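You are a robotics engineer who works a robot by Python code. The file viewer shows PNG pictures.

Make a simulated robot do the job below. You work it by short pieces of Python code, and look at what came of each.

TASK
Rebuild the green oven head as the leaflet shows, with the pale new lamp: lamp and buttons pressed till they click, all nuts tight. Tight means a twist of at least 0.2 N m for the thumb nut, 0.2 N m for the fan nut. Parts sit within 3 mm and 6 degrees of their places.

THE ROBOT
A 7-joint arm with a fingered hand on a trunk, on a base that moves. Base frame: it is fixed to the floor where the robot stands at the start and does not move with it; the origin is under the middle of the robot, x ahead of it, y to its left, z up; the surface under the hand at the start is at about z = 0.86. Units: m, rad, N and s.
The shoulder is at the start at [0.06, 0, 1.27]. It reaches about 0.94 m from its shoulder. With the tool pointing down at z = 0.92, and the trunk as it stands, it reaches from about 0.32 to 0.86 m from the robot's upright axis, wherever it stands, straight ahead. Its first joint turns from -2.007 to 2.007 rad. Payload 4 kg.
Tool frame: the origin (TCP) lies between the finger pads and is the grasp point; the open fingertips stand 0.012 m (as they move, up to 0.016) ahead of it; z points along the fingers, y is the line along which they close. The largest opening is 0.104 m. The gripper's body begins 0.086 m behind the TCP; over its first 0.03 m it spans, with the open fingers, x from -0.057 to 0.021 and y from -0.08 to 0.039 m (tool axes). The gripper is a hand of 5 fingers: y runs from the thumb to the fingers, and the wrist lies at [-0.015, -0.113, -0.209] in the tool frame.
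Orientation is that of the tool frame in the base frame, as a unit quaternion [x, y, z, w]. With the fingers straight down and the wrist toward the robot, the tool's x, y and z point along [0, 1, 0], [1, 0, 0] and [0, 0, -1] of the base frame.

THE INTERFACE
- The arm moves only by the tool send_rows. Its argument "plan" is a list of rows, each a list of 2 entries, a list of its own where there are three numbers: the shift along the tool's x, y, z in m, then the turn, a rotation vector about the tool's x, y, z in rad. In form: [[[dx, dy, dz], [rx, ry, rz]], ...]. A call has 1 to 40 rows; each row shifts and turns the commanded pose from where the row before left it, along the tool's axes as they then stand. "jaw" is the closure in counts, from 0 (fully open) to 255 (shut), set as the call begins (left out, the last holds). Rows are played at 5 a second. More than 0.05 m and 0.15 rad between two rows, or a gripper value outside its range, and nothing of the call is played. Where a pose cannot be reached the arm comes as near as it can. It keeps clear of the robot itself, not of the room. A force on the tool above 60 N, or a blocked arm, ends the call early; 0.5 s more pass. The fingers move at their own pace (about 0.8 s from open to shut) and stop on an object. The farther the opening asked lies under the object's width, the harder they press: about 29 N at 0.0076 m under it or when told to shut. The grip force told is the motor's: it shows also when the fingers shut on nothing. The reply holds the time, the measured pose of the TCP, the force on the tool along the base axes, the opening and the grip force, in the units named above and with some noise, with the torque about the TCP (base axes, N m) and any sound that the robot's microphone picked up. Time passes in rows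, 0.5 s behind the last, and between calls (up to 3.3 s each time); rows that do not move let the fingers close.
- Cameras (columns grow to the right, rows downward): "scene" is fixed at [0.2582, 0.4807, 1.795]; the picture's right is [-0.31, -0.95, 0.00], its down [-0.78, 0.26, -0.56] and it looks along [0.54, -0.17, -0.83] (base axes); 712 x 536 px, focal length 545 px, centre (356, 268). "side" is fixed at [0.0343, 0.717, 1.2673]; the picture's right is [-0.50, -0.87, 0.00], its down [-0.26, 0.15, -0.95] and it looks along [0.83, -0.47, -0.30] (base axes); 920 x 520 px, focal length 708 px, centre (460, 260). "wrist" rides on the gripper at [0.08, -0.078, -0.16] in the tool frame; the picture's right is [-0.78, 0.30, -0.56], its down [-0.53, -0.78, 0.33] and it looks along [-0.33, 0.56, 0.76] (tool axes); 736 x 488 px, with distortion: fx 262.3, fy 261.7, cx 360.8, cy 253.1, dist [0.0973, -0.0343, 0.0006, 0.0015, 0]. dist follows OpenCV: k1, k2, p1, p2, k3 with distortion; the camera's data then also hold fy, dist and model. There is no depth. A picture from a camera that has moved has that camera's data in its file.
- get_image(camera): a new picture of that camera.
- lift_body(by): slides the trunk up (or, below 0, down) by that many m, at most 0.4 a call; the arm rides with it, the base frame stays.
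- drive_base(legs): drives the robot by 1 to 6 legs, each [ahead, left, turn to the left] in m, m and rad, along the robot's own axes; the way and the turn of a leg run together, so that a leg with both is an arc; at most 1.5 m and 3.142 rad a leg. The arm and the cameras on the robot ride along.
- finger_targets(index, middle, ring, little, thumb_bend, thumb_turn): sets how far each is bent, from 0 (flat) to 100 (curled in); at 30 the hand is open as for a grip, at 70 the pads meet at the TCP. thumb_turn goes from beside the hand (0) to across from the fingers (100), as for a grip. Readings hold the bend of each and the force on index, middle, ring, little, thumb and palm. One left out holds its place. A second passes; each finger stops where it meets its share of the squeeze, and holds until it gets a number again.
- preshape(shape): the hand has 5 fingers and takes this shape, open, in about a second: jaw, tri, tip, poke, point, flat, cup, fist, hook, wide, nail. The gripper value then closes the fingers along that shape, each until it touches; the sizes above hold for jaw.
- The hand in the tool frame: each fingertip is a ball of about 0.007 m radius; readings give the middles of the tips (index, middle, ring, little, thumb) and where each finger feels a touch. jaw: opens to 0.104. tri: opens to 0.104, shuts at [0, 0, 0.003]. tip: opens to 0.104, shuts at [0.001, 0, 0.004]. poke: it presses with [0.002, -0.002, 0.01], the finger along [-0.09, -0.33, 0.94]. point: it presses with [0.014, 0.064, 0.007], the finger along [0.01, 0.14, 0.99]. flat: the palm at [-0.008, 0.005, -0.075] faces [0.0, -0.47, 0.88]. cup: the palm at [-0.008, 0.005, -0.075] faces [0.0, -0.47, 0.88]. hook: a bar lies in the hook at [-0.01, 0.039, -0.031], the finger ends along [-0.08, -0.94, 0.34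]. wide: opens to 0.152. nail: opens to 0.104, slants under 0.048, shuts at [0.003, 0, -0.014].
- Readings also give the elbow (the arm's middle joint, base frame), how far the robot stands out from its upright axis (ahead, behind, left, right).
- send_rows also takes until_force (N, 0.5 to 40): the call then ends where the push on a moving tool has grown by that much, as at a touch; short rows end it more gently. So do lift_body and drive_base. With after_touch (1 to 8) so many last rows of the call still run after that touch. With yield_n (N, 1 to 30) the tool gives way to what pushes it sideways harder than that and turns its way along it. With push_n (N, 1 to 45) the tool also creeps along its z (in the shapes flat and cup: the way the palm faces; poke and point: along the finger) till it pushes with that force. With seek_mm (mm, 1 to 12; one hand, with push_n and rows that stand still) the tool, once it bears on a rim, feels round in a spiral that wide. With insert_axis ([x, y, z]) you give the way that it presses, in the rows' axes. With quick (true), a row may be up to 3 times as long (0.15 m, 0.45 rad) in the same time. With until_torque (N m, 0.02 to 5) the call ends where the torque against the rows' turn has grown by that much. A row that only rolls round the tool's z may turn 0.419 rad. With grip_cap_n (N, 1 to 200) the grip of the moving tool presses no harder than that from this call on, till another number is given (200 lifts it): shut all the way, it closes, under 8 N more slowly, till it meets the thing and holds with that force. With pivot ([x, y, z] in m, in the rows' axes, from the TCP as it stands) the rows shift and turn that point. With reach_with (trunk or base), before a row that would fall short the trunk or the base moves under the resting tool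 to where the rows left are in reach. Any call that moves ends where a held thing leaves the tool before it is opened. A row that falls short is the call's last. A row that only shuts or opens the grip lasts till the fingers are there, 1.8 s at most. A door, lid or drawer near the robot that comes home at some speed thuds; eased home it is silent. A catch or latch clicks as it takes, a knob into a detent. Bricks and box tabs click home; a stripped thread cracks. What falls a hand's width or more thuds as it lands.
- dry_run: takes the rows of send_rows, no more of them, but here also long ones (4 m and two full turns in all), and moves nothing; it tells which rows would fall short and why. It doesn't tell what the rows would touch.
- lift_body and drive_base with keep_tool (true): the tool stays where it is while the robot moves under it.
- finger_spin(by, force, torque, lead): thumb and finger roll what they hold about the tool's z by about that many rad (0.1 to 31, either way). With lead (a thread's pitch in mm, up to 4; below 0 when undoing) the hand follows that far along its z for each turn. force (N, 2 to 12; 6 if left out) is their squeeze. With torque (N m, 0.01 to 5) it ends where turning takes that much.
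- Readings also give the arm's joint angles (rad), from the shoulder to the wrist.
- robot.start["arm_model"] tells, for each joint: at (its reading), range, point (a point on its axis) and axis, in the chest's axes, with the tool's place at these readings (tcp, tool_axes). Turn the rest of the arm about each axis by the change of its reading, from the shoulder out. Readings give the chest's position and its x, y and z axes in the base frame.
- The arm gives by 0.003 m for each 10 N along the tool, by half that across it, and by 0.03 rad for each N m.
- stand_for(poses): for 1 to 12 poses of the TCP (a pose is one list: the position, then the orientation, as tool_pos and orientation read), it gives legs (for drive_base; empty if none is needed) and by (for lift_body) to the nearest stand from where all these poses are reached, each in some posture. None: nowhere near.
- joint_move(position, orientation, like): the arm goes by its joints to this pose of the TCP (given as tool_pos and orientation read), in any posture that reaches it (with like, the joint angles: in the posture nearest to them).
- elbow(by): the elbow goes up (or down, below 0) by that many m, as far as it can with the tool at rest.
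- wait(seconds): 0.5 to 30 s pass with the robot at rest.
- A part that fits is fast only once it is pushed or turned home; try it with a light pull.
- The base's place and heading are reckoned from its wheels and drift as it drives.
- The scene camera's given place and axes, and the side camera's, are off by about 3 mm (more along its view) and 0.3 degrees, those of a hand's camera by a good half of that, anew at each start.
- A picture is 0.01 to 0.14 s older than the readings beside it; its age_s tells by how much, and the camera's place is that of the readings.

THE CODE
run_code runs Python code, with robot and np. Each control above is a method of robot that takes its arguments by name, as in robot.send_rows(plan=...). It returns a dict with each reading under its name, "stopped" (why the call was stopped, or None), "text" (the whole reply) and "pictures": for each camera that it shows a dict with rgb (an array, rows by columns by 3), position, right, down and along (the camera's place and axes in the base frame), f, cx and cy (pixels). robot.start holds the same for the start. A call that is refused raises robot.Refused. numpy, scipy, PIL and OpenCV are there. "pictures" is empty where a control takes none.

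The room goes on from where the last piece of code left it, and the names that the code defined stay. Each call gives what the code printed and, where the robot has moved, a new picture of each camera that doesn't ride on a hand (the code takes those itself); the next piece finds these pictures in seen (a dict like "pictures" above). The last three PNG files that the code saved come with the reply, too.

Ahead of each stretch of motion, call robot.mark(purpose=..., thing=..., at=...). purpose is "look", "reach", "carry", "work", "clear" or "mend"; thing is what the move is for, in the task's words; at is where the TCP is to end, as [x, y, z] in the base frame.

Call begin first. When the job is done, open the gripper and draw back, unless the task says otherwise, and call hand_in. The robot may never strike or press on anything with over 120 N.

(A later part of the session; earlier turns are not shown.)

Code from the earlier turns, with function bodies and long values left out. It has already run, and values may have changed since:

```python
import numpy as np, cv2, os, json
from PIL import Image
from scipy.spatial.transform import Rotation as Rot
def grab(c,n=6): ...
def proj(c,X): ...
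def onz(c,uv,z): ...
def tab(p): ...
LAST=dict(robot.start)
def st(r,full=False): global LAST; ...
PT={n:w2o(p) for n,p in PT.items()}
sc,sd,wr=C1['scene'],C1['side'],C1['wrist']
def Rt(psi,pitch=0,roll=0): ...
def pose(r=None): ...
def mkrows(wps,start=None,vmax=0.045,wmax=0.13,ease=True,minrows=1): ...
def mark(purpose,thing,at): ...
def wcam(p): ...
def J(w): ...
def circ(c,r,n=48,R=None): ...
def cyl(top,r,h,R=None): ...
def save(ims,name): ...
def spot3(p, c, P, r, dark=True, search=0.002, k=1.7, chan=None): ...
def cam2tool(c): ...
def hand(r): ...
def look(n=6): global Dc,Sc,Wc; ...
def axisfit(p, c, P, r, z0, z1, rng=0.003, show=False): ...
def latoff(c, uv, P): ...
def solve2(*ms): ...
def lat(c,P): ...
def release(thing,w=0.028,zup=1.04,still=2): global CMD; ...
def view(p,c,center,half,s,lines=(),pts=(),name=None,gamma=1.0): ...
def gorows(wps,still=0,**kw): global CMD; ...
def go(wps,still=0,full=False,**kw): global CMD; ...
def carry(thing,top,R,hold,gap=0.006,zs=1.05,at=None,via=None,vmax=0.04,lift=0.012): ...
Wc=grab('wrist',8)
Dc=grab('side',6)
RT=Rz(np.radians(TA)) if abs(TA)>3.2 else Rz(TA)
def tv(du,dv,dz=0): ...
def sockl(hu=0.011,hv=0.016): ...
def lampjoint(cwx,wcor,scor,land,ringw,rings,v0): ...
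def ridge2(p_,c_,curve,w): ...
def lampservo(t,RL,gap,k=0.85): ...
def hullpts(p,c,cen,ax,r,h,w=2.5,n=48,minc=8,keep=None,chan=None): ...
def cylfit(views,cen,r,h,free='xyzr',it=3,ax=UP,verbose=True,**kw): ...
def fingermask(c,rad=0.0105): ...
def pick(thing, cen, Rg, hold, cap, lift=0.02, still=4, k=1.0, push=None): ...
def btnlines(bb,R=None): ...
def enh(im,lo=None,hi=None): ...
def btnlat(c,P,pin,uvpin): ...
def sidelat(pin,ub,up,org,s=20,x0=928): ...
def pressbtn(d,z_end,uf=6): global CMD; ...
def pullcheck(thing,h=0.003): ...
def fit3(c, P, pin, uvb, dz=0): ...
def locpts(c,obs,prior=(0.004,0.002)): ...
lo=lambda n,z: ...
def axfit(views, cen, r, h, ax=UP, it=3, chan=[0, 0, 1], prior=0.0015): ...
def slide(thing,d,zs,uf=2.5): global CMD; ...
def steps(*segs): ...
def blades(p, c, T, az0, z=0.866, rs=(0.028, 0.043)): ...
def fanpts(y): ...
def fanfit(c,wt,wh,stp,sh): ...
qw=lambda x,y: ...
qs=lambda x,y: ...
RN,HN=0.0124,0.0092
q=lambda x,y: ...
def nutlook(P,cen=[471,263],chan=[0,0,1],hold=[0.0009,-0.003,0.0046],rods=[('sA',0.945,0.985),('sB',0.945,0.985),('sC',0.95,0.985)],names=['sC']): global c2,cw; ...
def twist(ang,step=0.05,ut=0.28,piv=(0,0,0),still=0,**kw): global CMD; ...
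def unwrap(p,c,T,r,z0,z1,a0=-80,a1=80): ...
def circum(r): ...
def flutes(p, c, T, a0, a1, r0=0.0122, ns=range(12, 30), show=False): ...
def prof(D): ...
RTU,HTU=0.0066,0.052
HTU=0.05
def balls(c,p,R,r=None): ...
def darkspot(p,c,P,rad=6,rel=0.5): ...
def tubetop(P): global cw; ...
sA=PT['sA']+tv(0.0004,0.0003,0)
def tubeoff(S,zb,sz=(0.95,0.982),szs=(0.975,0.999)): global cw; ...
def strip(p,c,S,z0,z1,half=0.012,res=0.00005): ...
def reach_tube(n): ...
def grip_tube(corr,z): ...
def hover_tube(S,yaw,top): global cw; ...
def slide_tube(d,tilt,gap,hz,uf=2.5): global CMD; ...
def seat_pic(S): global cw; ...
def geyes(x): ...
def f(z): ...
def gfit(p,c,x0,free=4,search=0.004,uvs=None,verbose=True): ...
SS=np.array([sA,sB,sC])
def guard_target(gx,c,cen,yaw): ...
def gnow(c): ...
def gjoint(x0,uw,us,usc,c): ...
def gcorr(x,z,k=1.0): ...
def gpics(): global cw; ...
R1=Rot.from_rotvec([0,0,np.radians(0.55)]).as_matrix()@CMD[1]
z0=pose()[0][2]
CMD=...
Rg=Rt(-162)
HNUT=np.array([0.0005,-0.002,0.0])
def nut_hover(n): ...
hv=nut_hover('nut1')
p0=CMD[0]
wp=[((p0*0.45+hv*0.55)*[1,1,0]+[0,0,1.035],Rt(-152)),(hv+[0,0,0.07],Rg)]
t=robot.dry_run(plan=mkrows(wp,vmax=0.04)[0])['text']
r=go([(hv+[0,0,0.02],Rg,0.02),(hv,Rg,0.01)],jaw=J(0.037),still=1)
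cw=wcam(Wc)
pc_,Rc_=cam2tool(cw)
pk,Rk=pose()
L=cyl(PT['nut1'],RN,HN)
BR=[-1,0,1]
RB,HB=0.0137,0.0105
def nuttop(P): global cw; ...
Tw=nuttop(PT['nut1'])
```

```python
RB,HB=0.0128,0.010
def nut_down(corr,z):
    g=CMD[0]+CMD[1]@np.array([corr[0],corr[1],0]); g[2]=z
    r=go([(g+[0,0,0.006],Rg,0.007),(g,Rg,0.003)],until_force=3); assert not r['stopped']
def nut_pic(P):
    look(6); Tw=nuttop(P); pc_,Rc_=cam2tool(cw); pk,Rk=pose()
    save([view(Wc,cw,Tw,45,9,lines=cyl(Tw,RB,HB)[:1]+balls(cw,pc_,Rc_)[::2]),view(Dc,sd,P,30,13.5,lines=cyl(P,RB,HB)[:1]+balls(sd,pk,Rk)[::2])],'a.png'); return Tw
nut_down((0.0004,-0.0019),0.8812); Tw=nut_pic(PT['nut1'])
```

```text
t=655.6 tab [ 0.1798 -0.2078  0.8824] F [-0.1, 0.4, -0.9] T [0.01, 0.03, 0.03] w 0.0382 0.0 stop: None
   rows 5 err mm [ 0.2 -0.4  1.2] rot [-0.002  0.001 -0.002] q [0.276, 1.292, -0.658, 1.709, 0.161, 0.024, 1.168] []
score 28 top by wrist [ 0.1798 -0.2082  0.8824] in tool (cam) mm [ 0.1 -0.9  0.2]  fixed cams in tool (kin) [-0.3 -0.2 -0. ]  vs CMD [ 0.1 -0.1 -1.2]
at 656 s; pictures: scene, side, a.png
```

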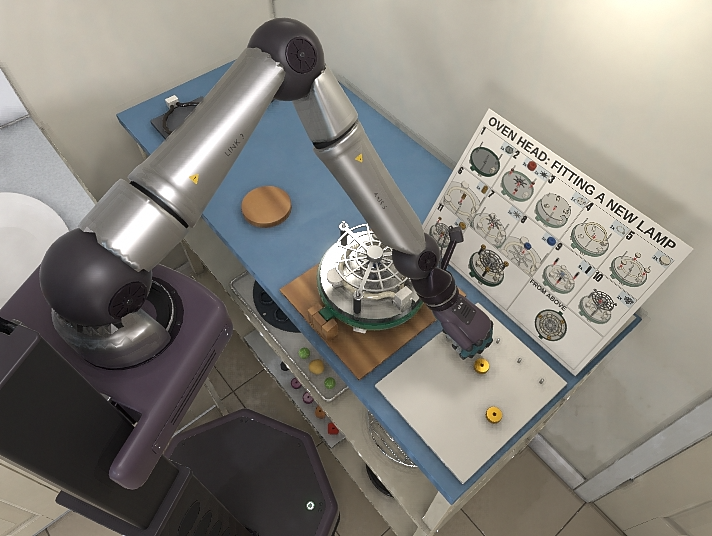

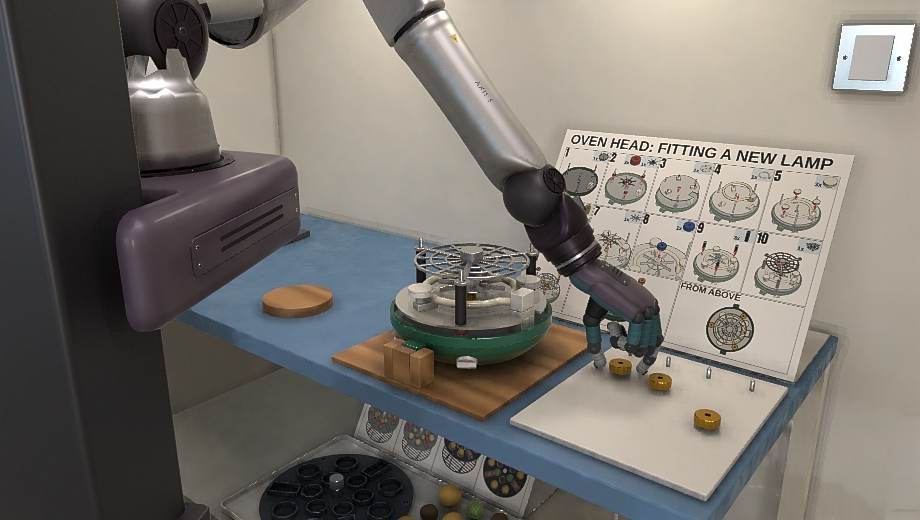

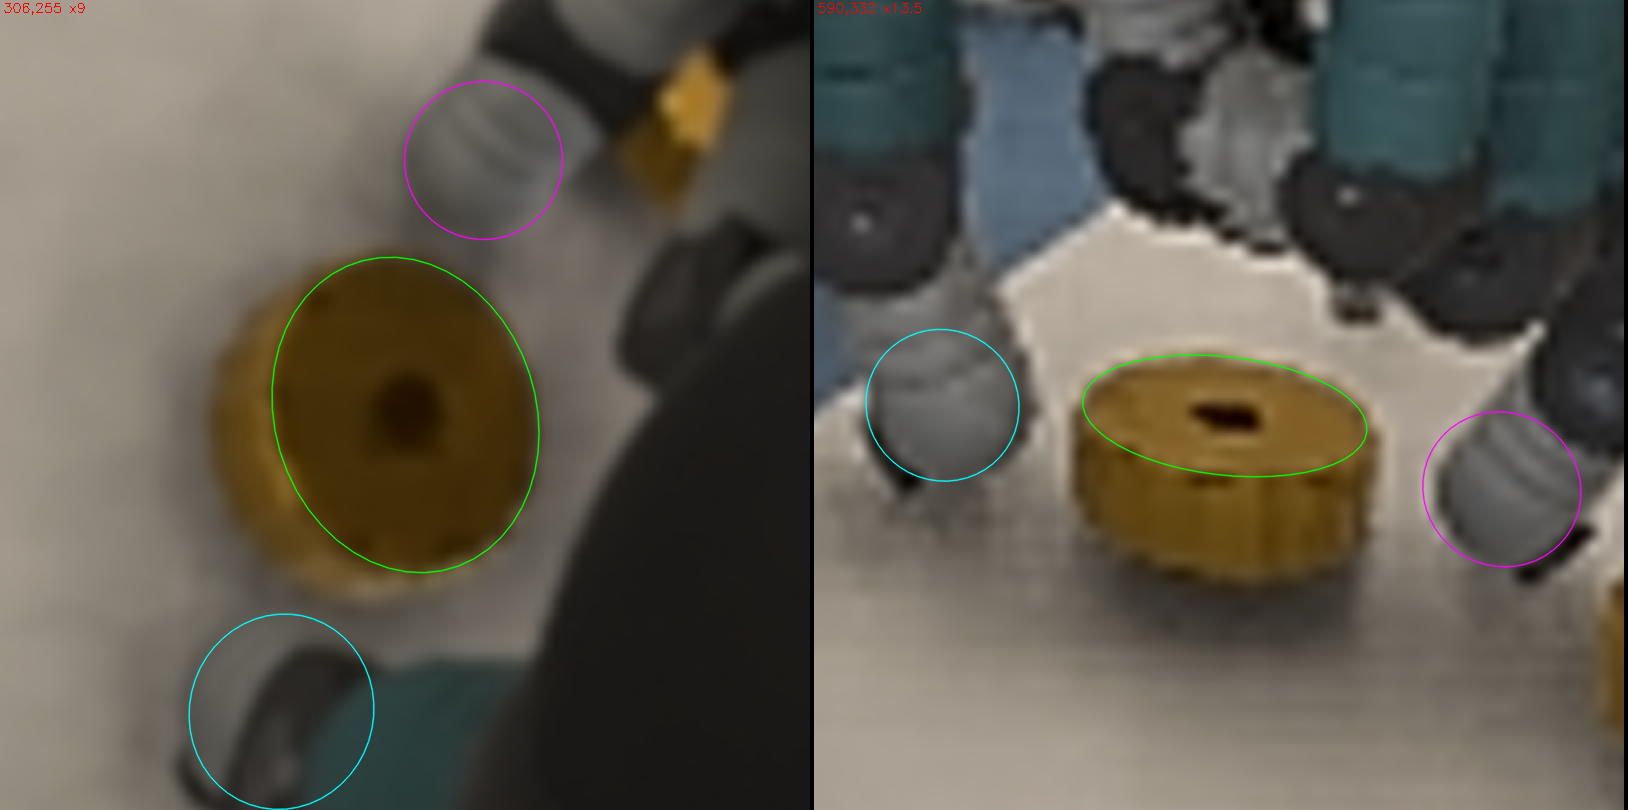

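```python
r=gorows([(CMD[0]-[0,0,0.0008],None)],still=3,jaw=255,grip_cap_n=7); hand(r)
Tw=nut_pic(PT['nut1'])
```

```text
t=657.8 tab [ 0.1805 -0.2086  0.8817] F [0.3, 0.7, 0.3] T [0.0, -0.01, -0.01] w 0.0231 7.2 stop: None
   err mm [ 1.2 -0.9  1.3] rot [-0.002  0.001 -0.001] q [0.276, 1.293, -0.658, 1.709, 0.162, 0.024, 1.168] []
   tips [[-0.2, 18.2, 3.0], [-9.0, -3.3, -58.6], [0.2, -18.0, 3.0]] ff [5.8, 0.0, 0.0, 0.1, 6.0, 0.0] touch [[0.0008, 0.0129, 0.0036], None, None, None, [-0.0003, -0.0125, 0.0031]] []
score 29 top by wrist [ 0.1787 -0.2088  0.8824] in tool (cam) mm [-0.1  0.5 -0.6]  fixed cams in tool (kin) [-1.3  0.2 -0.7]  vs CMD [ 0.1 -0.1 -2. ]
at 658 s; pictures: scene, side, a.png
```

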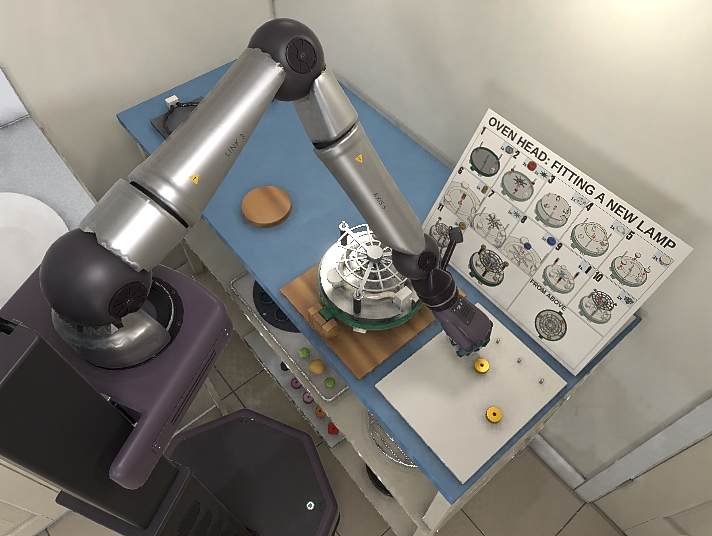

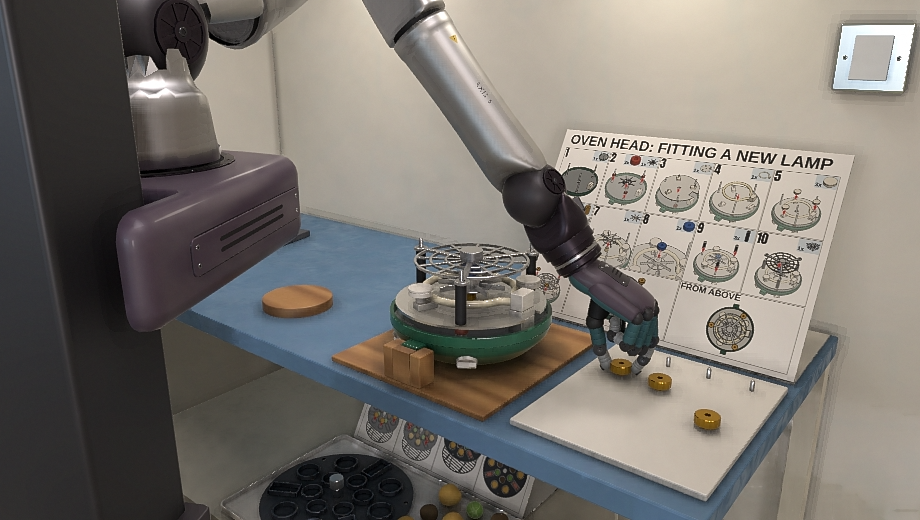

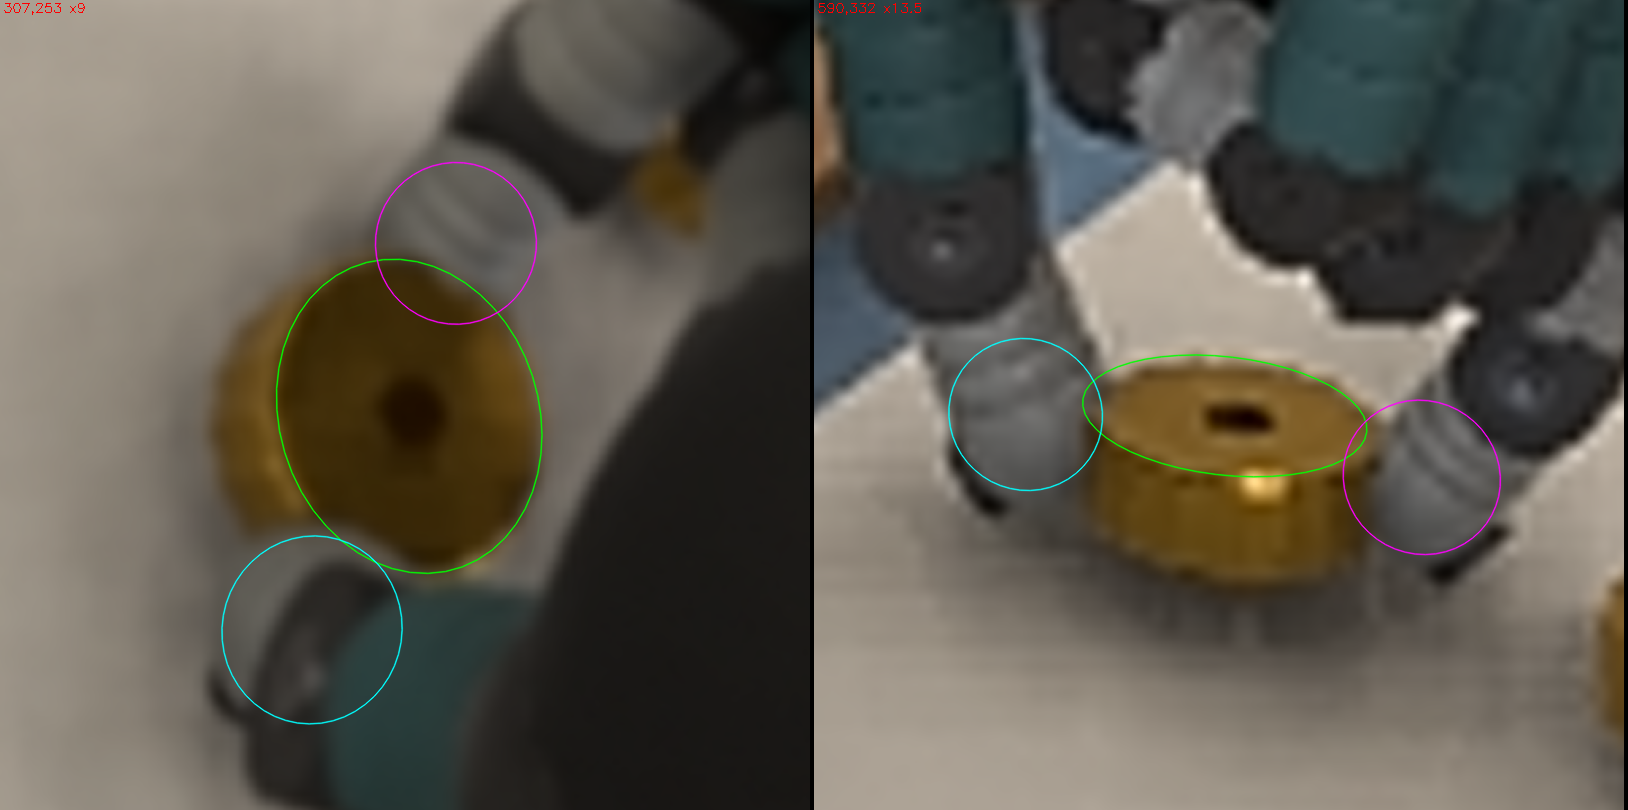

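```python
print(tab(CMD[0]),tab(pose()[0]),LAST['time'])
def hover_nut(S,yaw,hxy,ztop):
    global cw
    H=np.array([hxy[0],hxy[1],ztop+0.0152])
    r=carry('thumb nut',S,Rt(yaw),H,gap=0.006,zs=1.05,lift=0.012,at=S*[1,1,0]+[0,0,1.007])
    if r is None: return None
    look(8); cw=wcam(Wc); pk,Rk=pose()
    save([strip(Dc,sd,S,0.97,1.04,half=0.018),strip(Wc,cw,S,0.97,1.04,half=0.018)],'a.png')
    save([view(Wc,cw,[345,303],45,9,pts=[S]),view(Dc,sd,S+[0,0,0.008],27,15,pts=[S])],'b.png')
hover_nut(sA,-120,(-0.0008,0),-0.0006)
```

```text
[ 0.1798 -0.2074  0.8804] [ 0.1805 -0.2086  0.8817] 657.8
t=663.2 tab [ 0.4632 -0.1576  1.0255] F [0.2, -0.7, 0.4] T [-0.02, -0.05, -0.03] w 0.0228 6.7 stop: None
   rows 20 err mm [-0.8 -1.2  1.2] rot [-0.004 -0.006 -0.004] q [-0.517, 0.78, -0.799, 2.217, 0.103, -0.065, 0.913] []
   tips [[-0.2, 18.2, 3.0], [-9.8, -1.3, -58.5], [0.2, -18.0, 3.0]] ff [5.8, 0.1, 0.0, 0.1, 5.8, 0.1] touch [[0.0006, 0.0132, 0.0044], None, None, None, [-0.001, -0.0114, 0.0032]] []
at 663 s; pictures: scene, side, a.png, b.png
```

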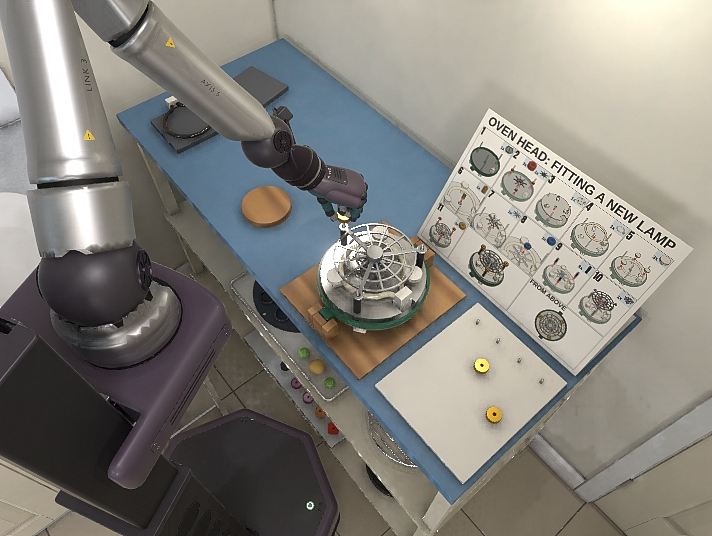

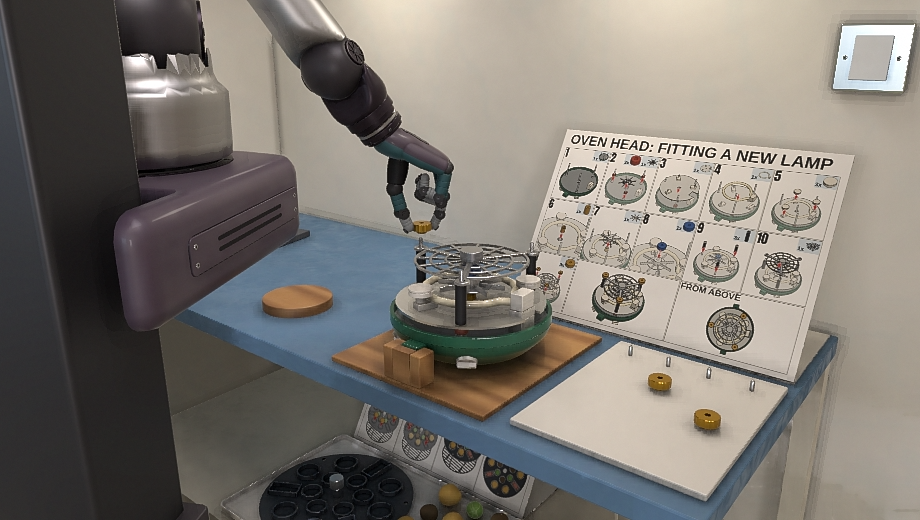

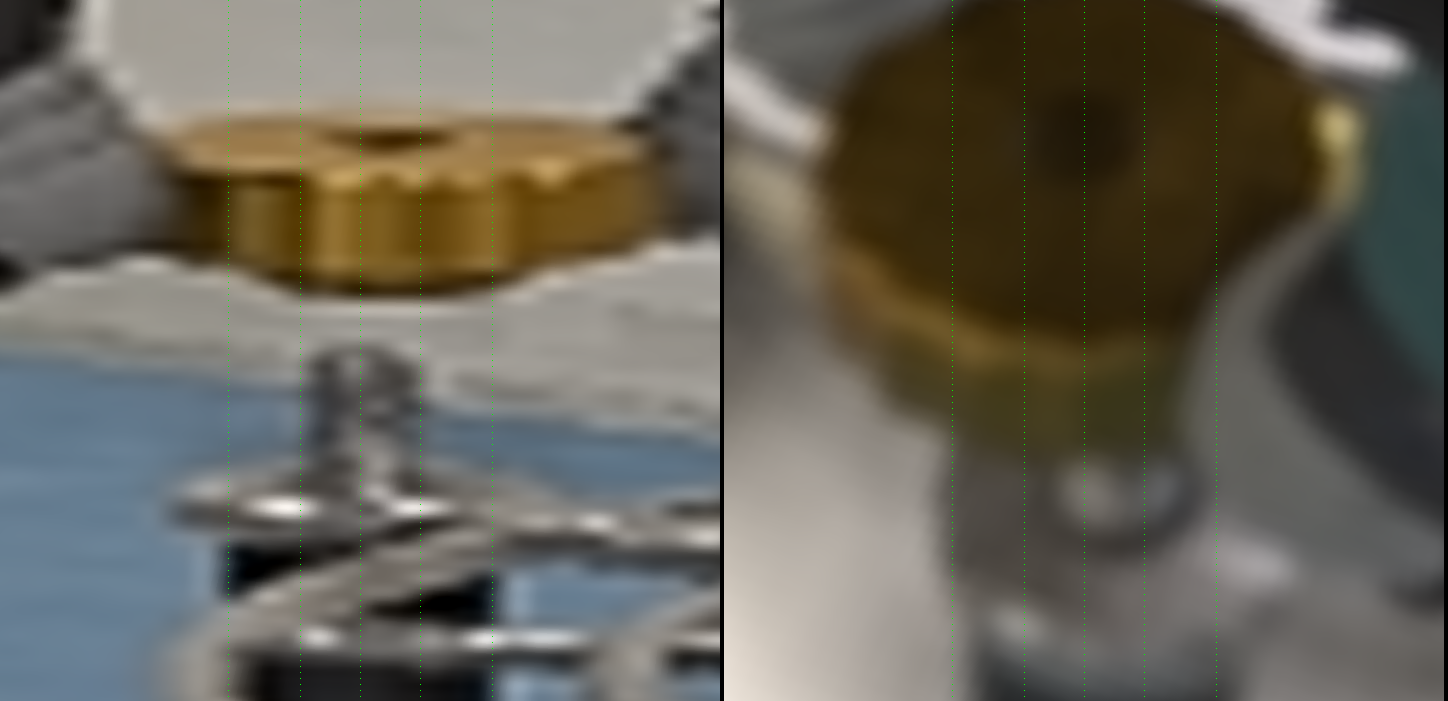

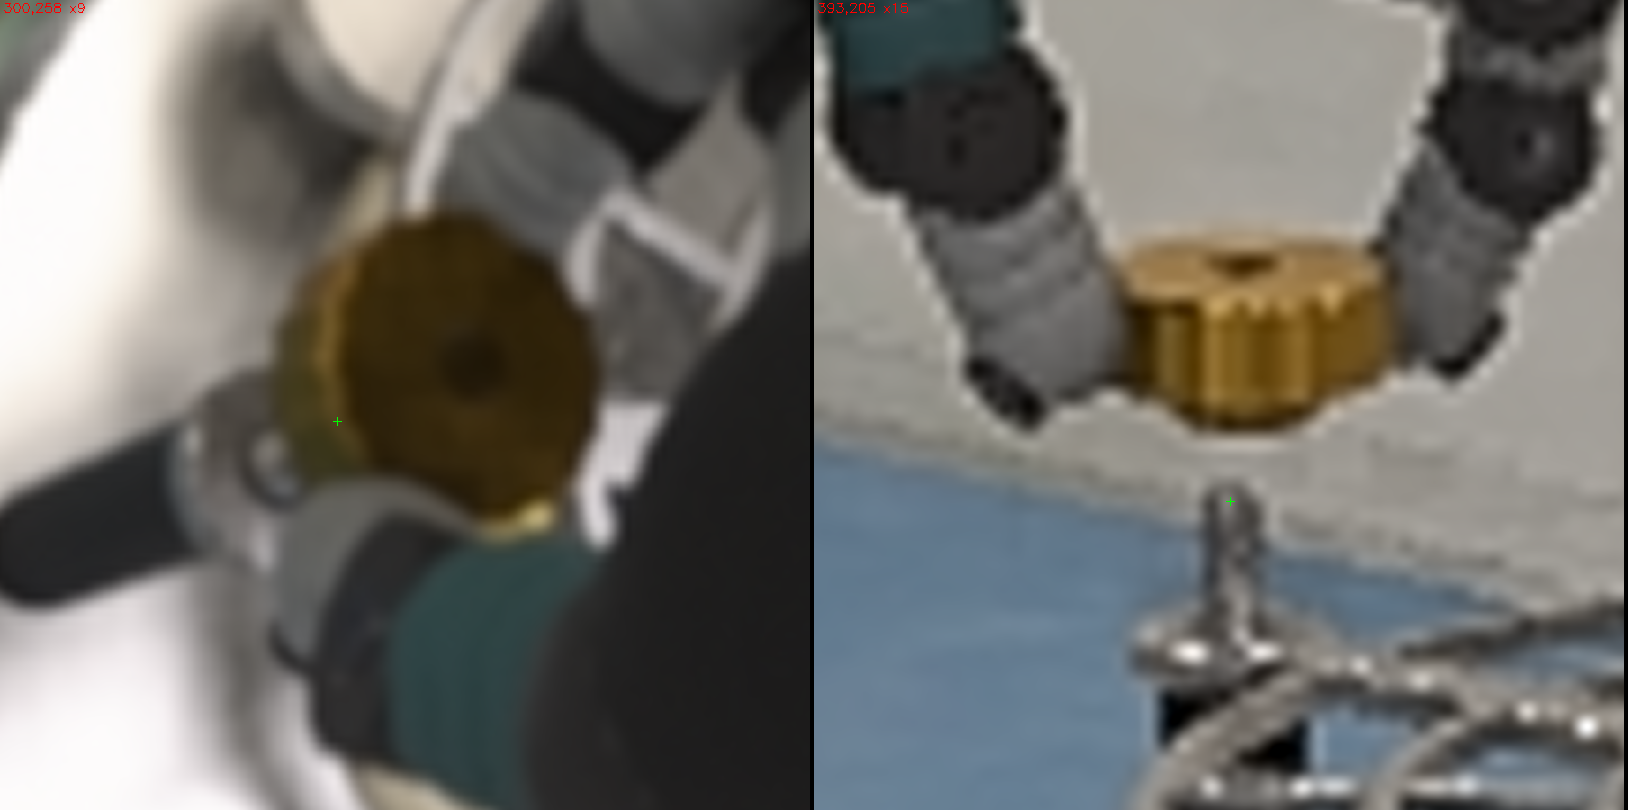

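```python
def nut_strips(S):
    global cw
    look(10); cw=wcam(Wc)
    a=strip(Dc,sd,S,0.975,1.035,half=0.018); w=dict(Wc); w['f32']=255*(np.clip(Wc['f32'],0,255)/255)**0.6
    save([a,strip(w,cw,S,0.975,1.035,half=0.018)],'a.png')
    save([view(Wc,cw,[345,303],45,9,pts=[S],gamma=0.7),view(Dc,sd,S+[0,0,0.005],27,15,pts=[S])],'b.png')
d=solve2((0.00125,lat(sd,sA)),(-0.0016,lat(cw,sA))); print(d@RT)
p1=CMD[0]-0.85*d-[0,0,0.0045]
r=gorows([(p1+[0,0,0.002],None),(p1,None)]); nut_strips(sA)
```

```text
[-0.0002 -0.0017  0.    ]
t=663.9 tab [ 0.4642 -0.1569  1.0202] F [-0.1, 0.1, -0.9] T [0.01, -0.03, -0.03] w 0.0228 7.6 stop: None
   err mm [ 0.2 -1.6  0.4] rot [-0.004 -0.006 -0.004] q [-0.513, 0.792, -0.789, 2.215, 0.11, -0.075, 0.916] []
at 664 s; pictures: scene, side, a.png, b.png
```

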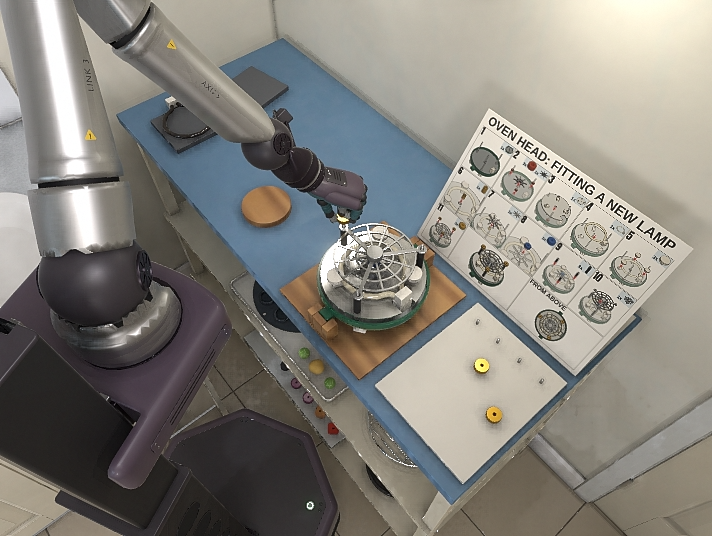

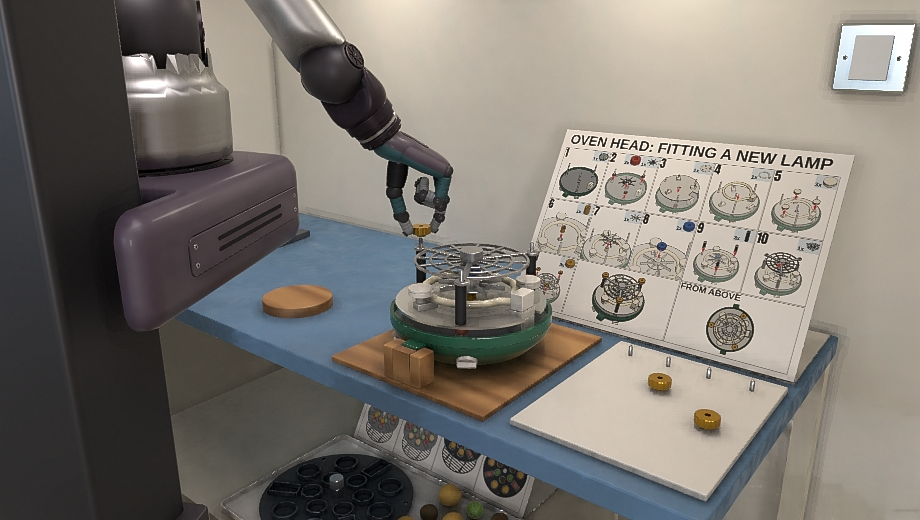

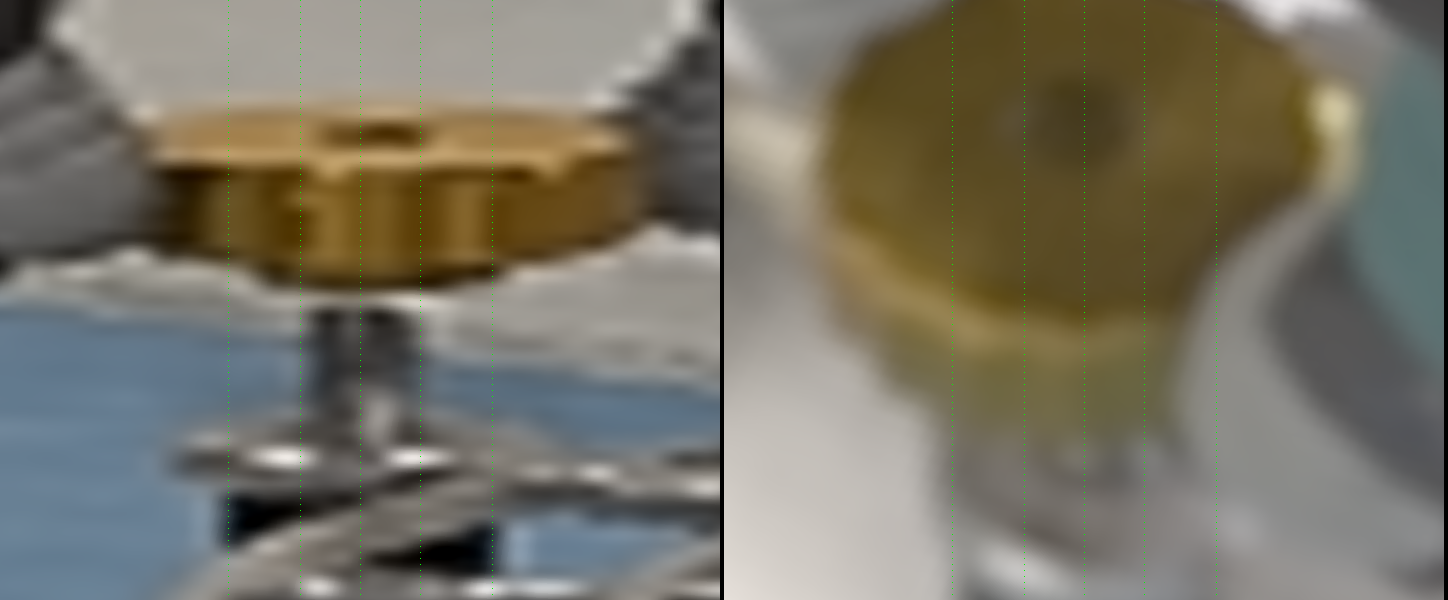

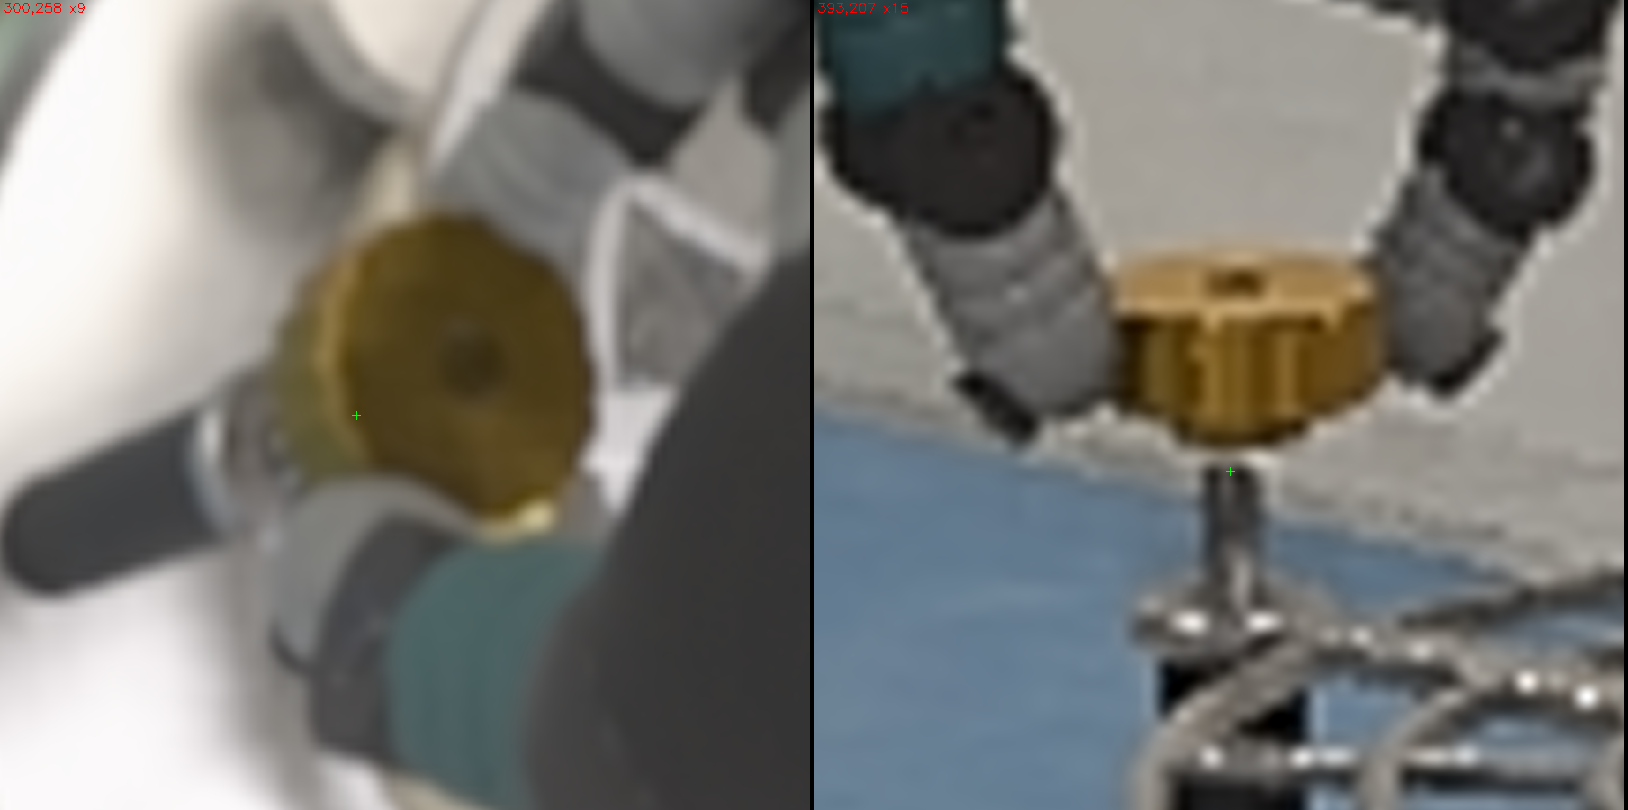

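```python
def nuthole(P0):
    w=dict(Wc); uv,s=spot3(Wc,cw,P0,0.0028,search=0.004,chan=[1,0.5,0]); return uv,s
pc_,Rc_=cam2tool(cw); P0=pc_+Rc_@np.array([0,0.0005,-0.0006]); uvh,s_=nuthole(P0)
print('hole',uvh,s_,'lateral',latoff(cw,uvh,sA))
print('tube',[axisfit(Wc,cw,sA,RTU,a,b,0.003)[::2] for a,b in [(0.945,0.96),(0.96,0.975)]])
L=sum([cyl(s*[1,1,0]+[0,0,0.987],RTU,HTU)+[circ(s,0.0025)] for s in SS],[])
Image.fromarray(view(Wc,cw,[410,290],(130,110),6,lines=L,gamma=0.8)).save('a.png')
```

```text
hole [352.6932 299.0289] 14.505146980285645 lateral (np.float64(-3.262069333017544e-05), np.float64(1.022832649305908))
tube [(np.float64(0.0003000000000000086), np.float64(0.006699999999999996)), (np.float64(0.0003000000000000086), np.float64(0.006699999999999996))]
at 664 s; pictures: a.png
```

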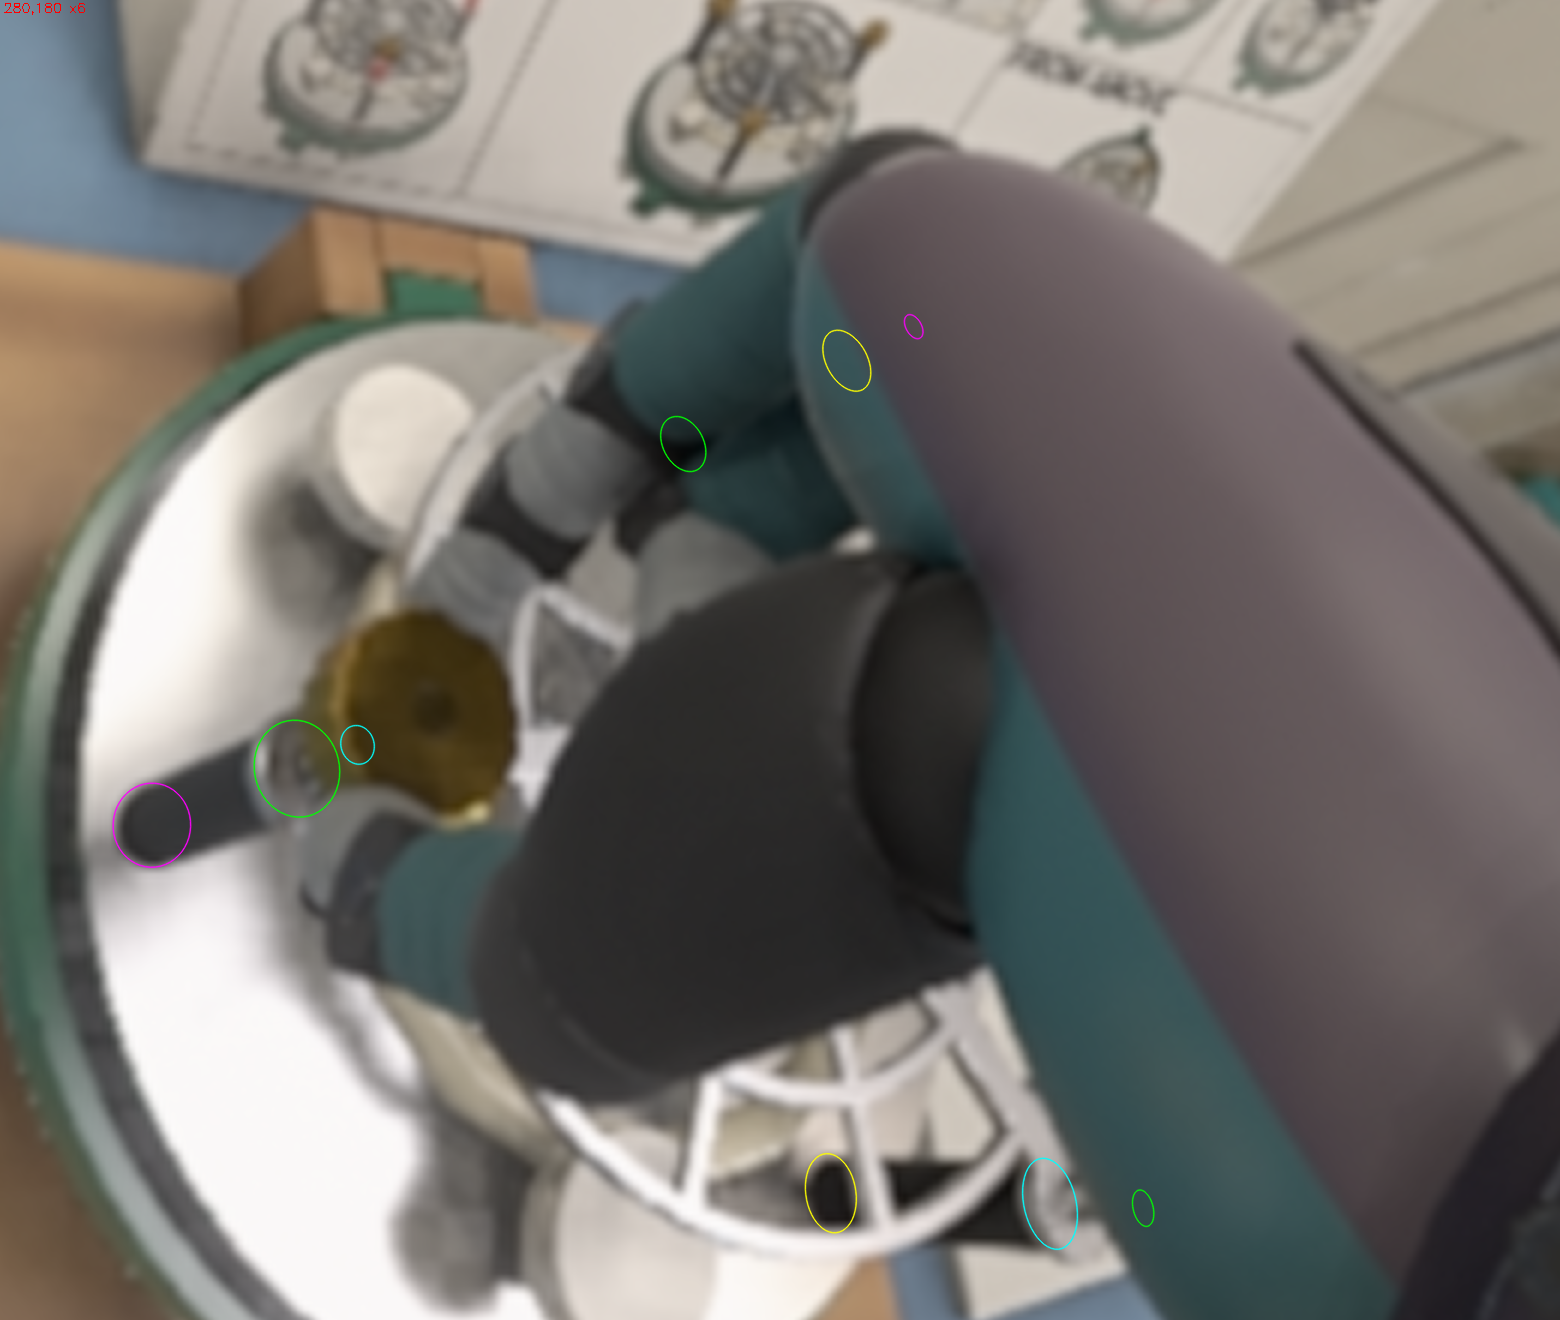

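```python
d=solve2((0.0006,lat(sd,sA)),(-0.0008,lat(cw,sA))); print(d@RT); z0=pose()[0][2]
r=slide('thumb nut',d,[0.0003]+[0.0003+z for z in steps((0.012,0.001))],uf=2.5); print('went',z0-pose()[0][2]); nut_strips(sA)
```

```text
[-0.0001 -0.0008  0.    ]
t=667.0 tab [ 0.4638 -0.1548  1.0087] F [0.9, -0.5, 0.9] T [0.01, -0.01, 0.01] w 0.0228 7.4 stop: None
   err mm [-0.6 -0.6  1.2] rot [-0.004 -0.006 -0.004] q [-0.496, 0.827, -0.763, 2.215, 0.12, -0.108, 0.927] []
   tips [[-0.2, 18.2, 3.0], [-9.8, -1.3, -58.5], [1.0, -18.5, 3.3]] ff [6.4, 0.0, 0.1, 0.0, 5.9, 0.1] touch [[0.001, 0.0142, 0.0042], None, None, None, [-0.0009, -0.0115, 0.0028]] []
went 0.011500000000000066
at 667 s; pictures: scene, side, a.png, b.png
```

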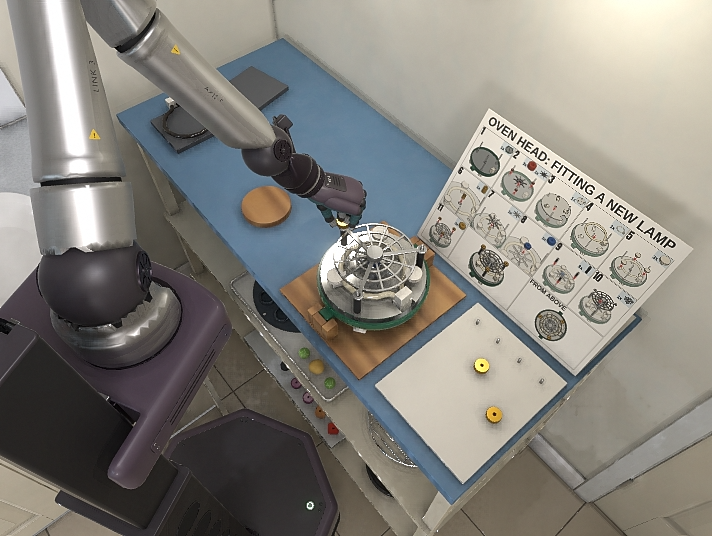

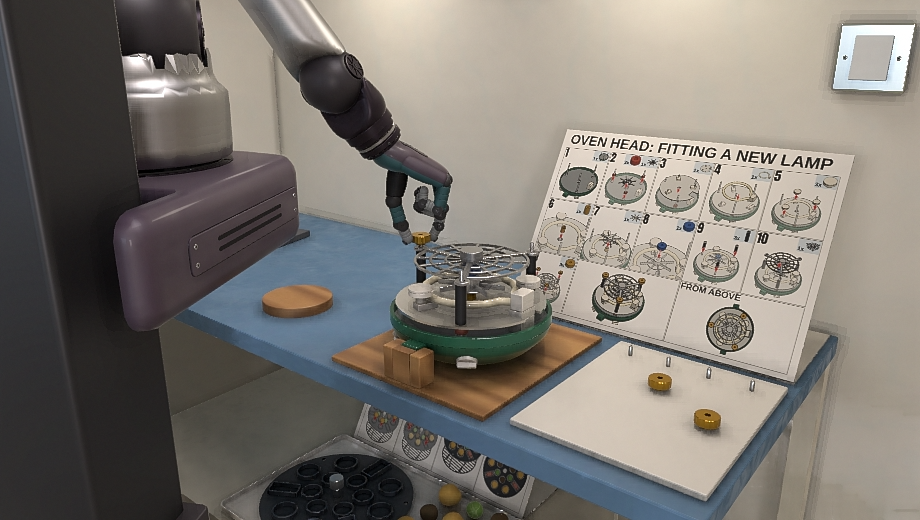

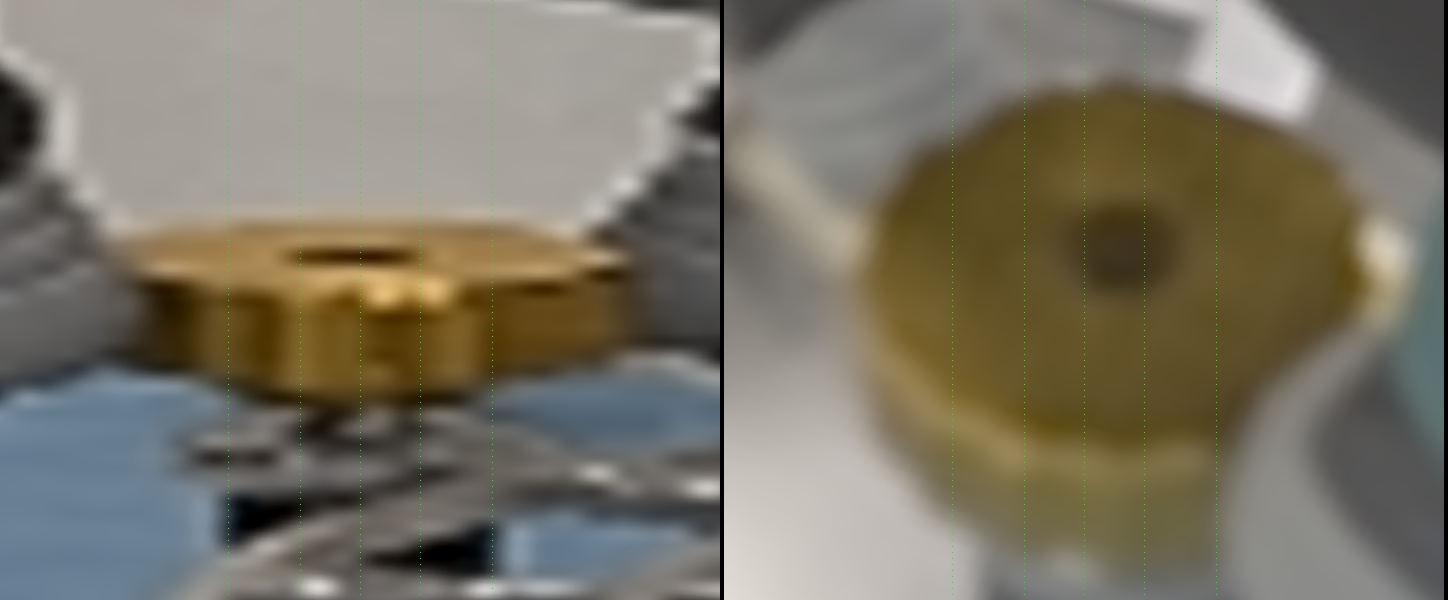

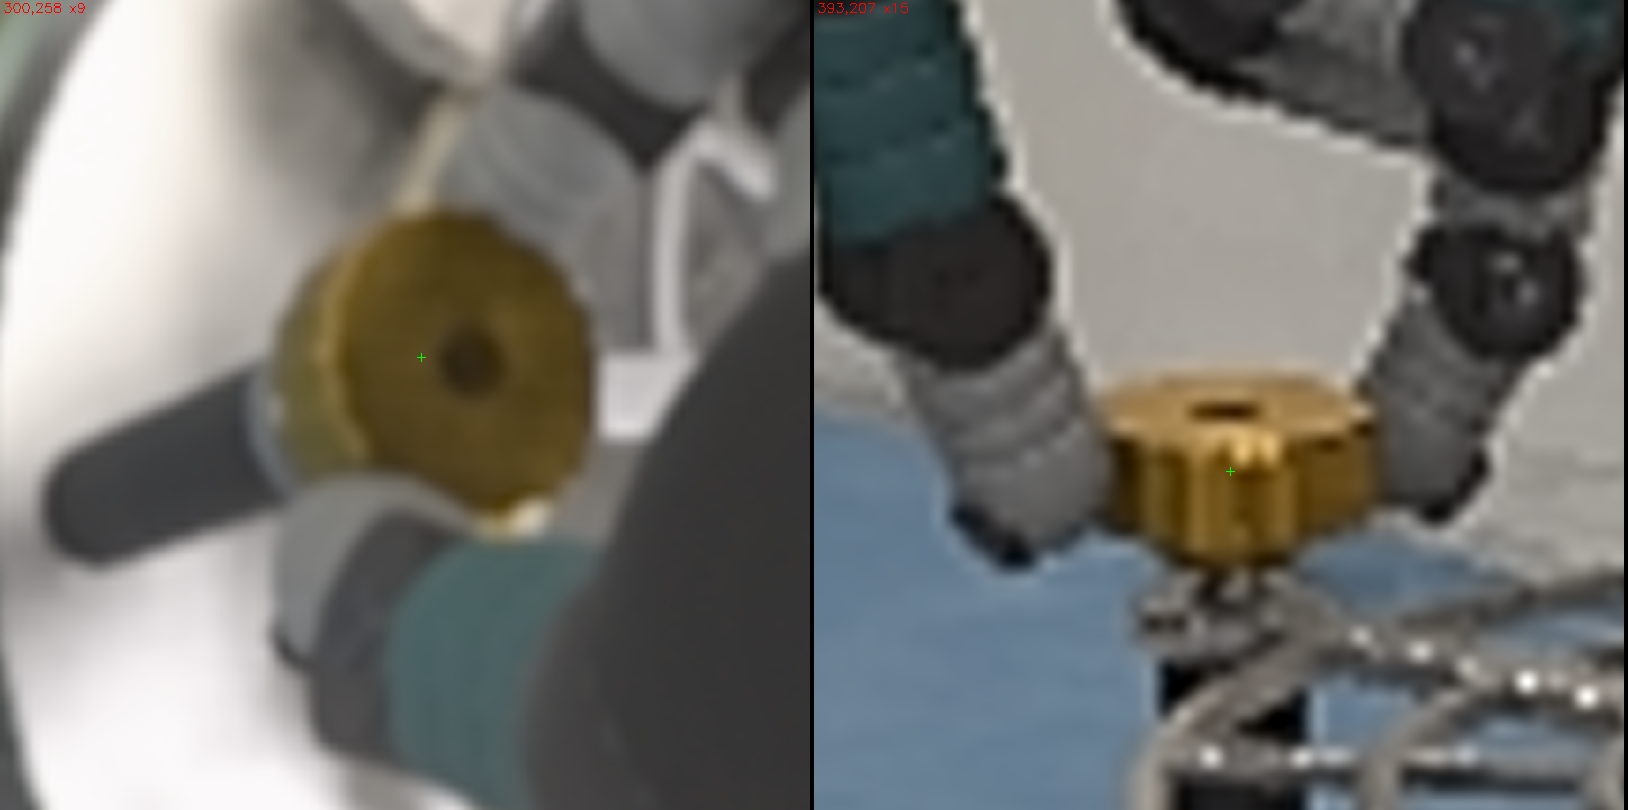

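```python
z0=pose()[0][2]
r=slide('thumb nut',np.zeros(3),steps((0.0028,0.0007)),uf=2.0); print('went',z0-pose()[0][2])
def nutz(S,n=8):
    D=grab('side',n); l=lat(sd,S); zs=np.arange(1.0,1.02,0.0001)
    G=S*[1,1,0]+np.linspace(-0.0015,0.0015,7)[None,:,None]*l+zs[:,None,None]*np.array([0,0,1.]); uv=proj(sd,G)-0.5
    g=cv2.remap(D['f32'][...,0],uv[...,0].astype(np.float32),uv[...,1].astype(np.float32),cv2.INTER_CUBIC).mean(1)
    return D,zs,g
Dn0,zs,g=nutz(sA)
save([strip(Dn0,sd,sA,0.975,1.035,half=0.018)],'a.png')
```

```text
t=668.0 tab [ 0.464  -0.1549  1.0088] F [-0.1, -1.1, -0.1] T [0.01, 0.01, 0.04] w 0.0229 7.4 stop: stopped in row 3: the force on the tool changed by as much as was asked; the commanded pose now lies on the row's line, as far along as the tool got
   err mm [-0.4 -0.6  4.1] rot [-0.004 -0.006 -0.004] q [-0.497, 0.827, -0.764, 2.213, 0.122, -0.105, 0.925] []
   tips [[-0.2, 18.2, 3.0], [-9.8, -1.3, -58.5], [1.0, -18.5, 3.3]] ff [6.4, 0.0, 0.0, 0.0, 5.8, 0.0] touch [[0.0007, 0.0137, 0.0046], None, None, None, [-0.0011, -0.0119, 0.0021]] []
went -9.999999999998899e-05
at 668 s; pictures: scene, side, a.png
```

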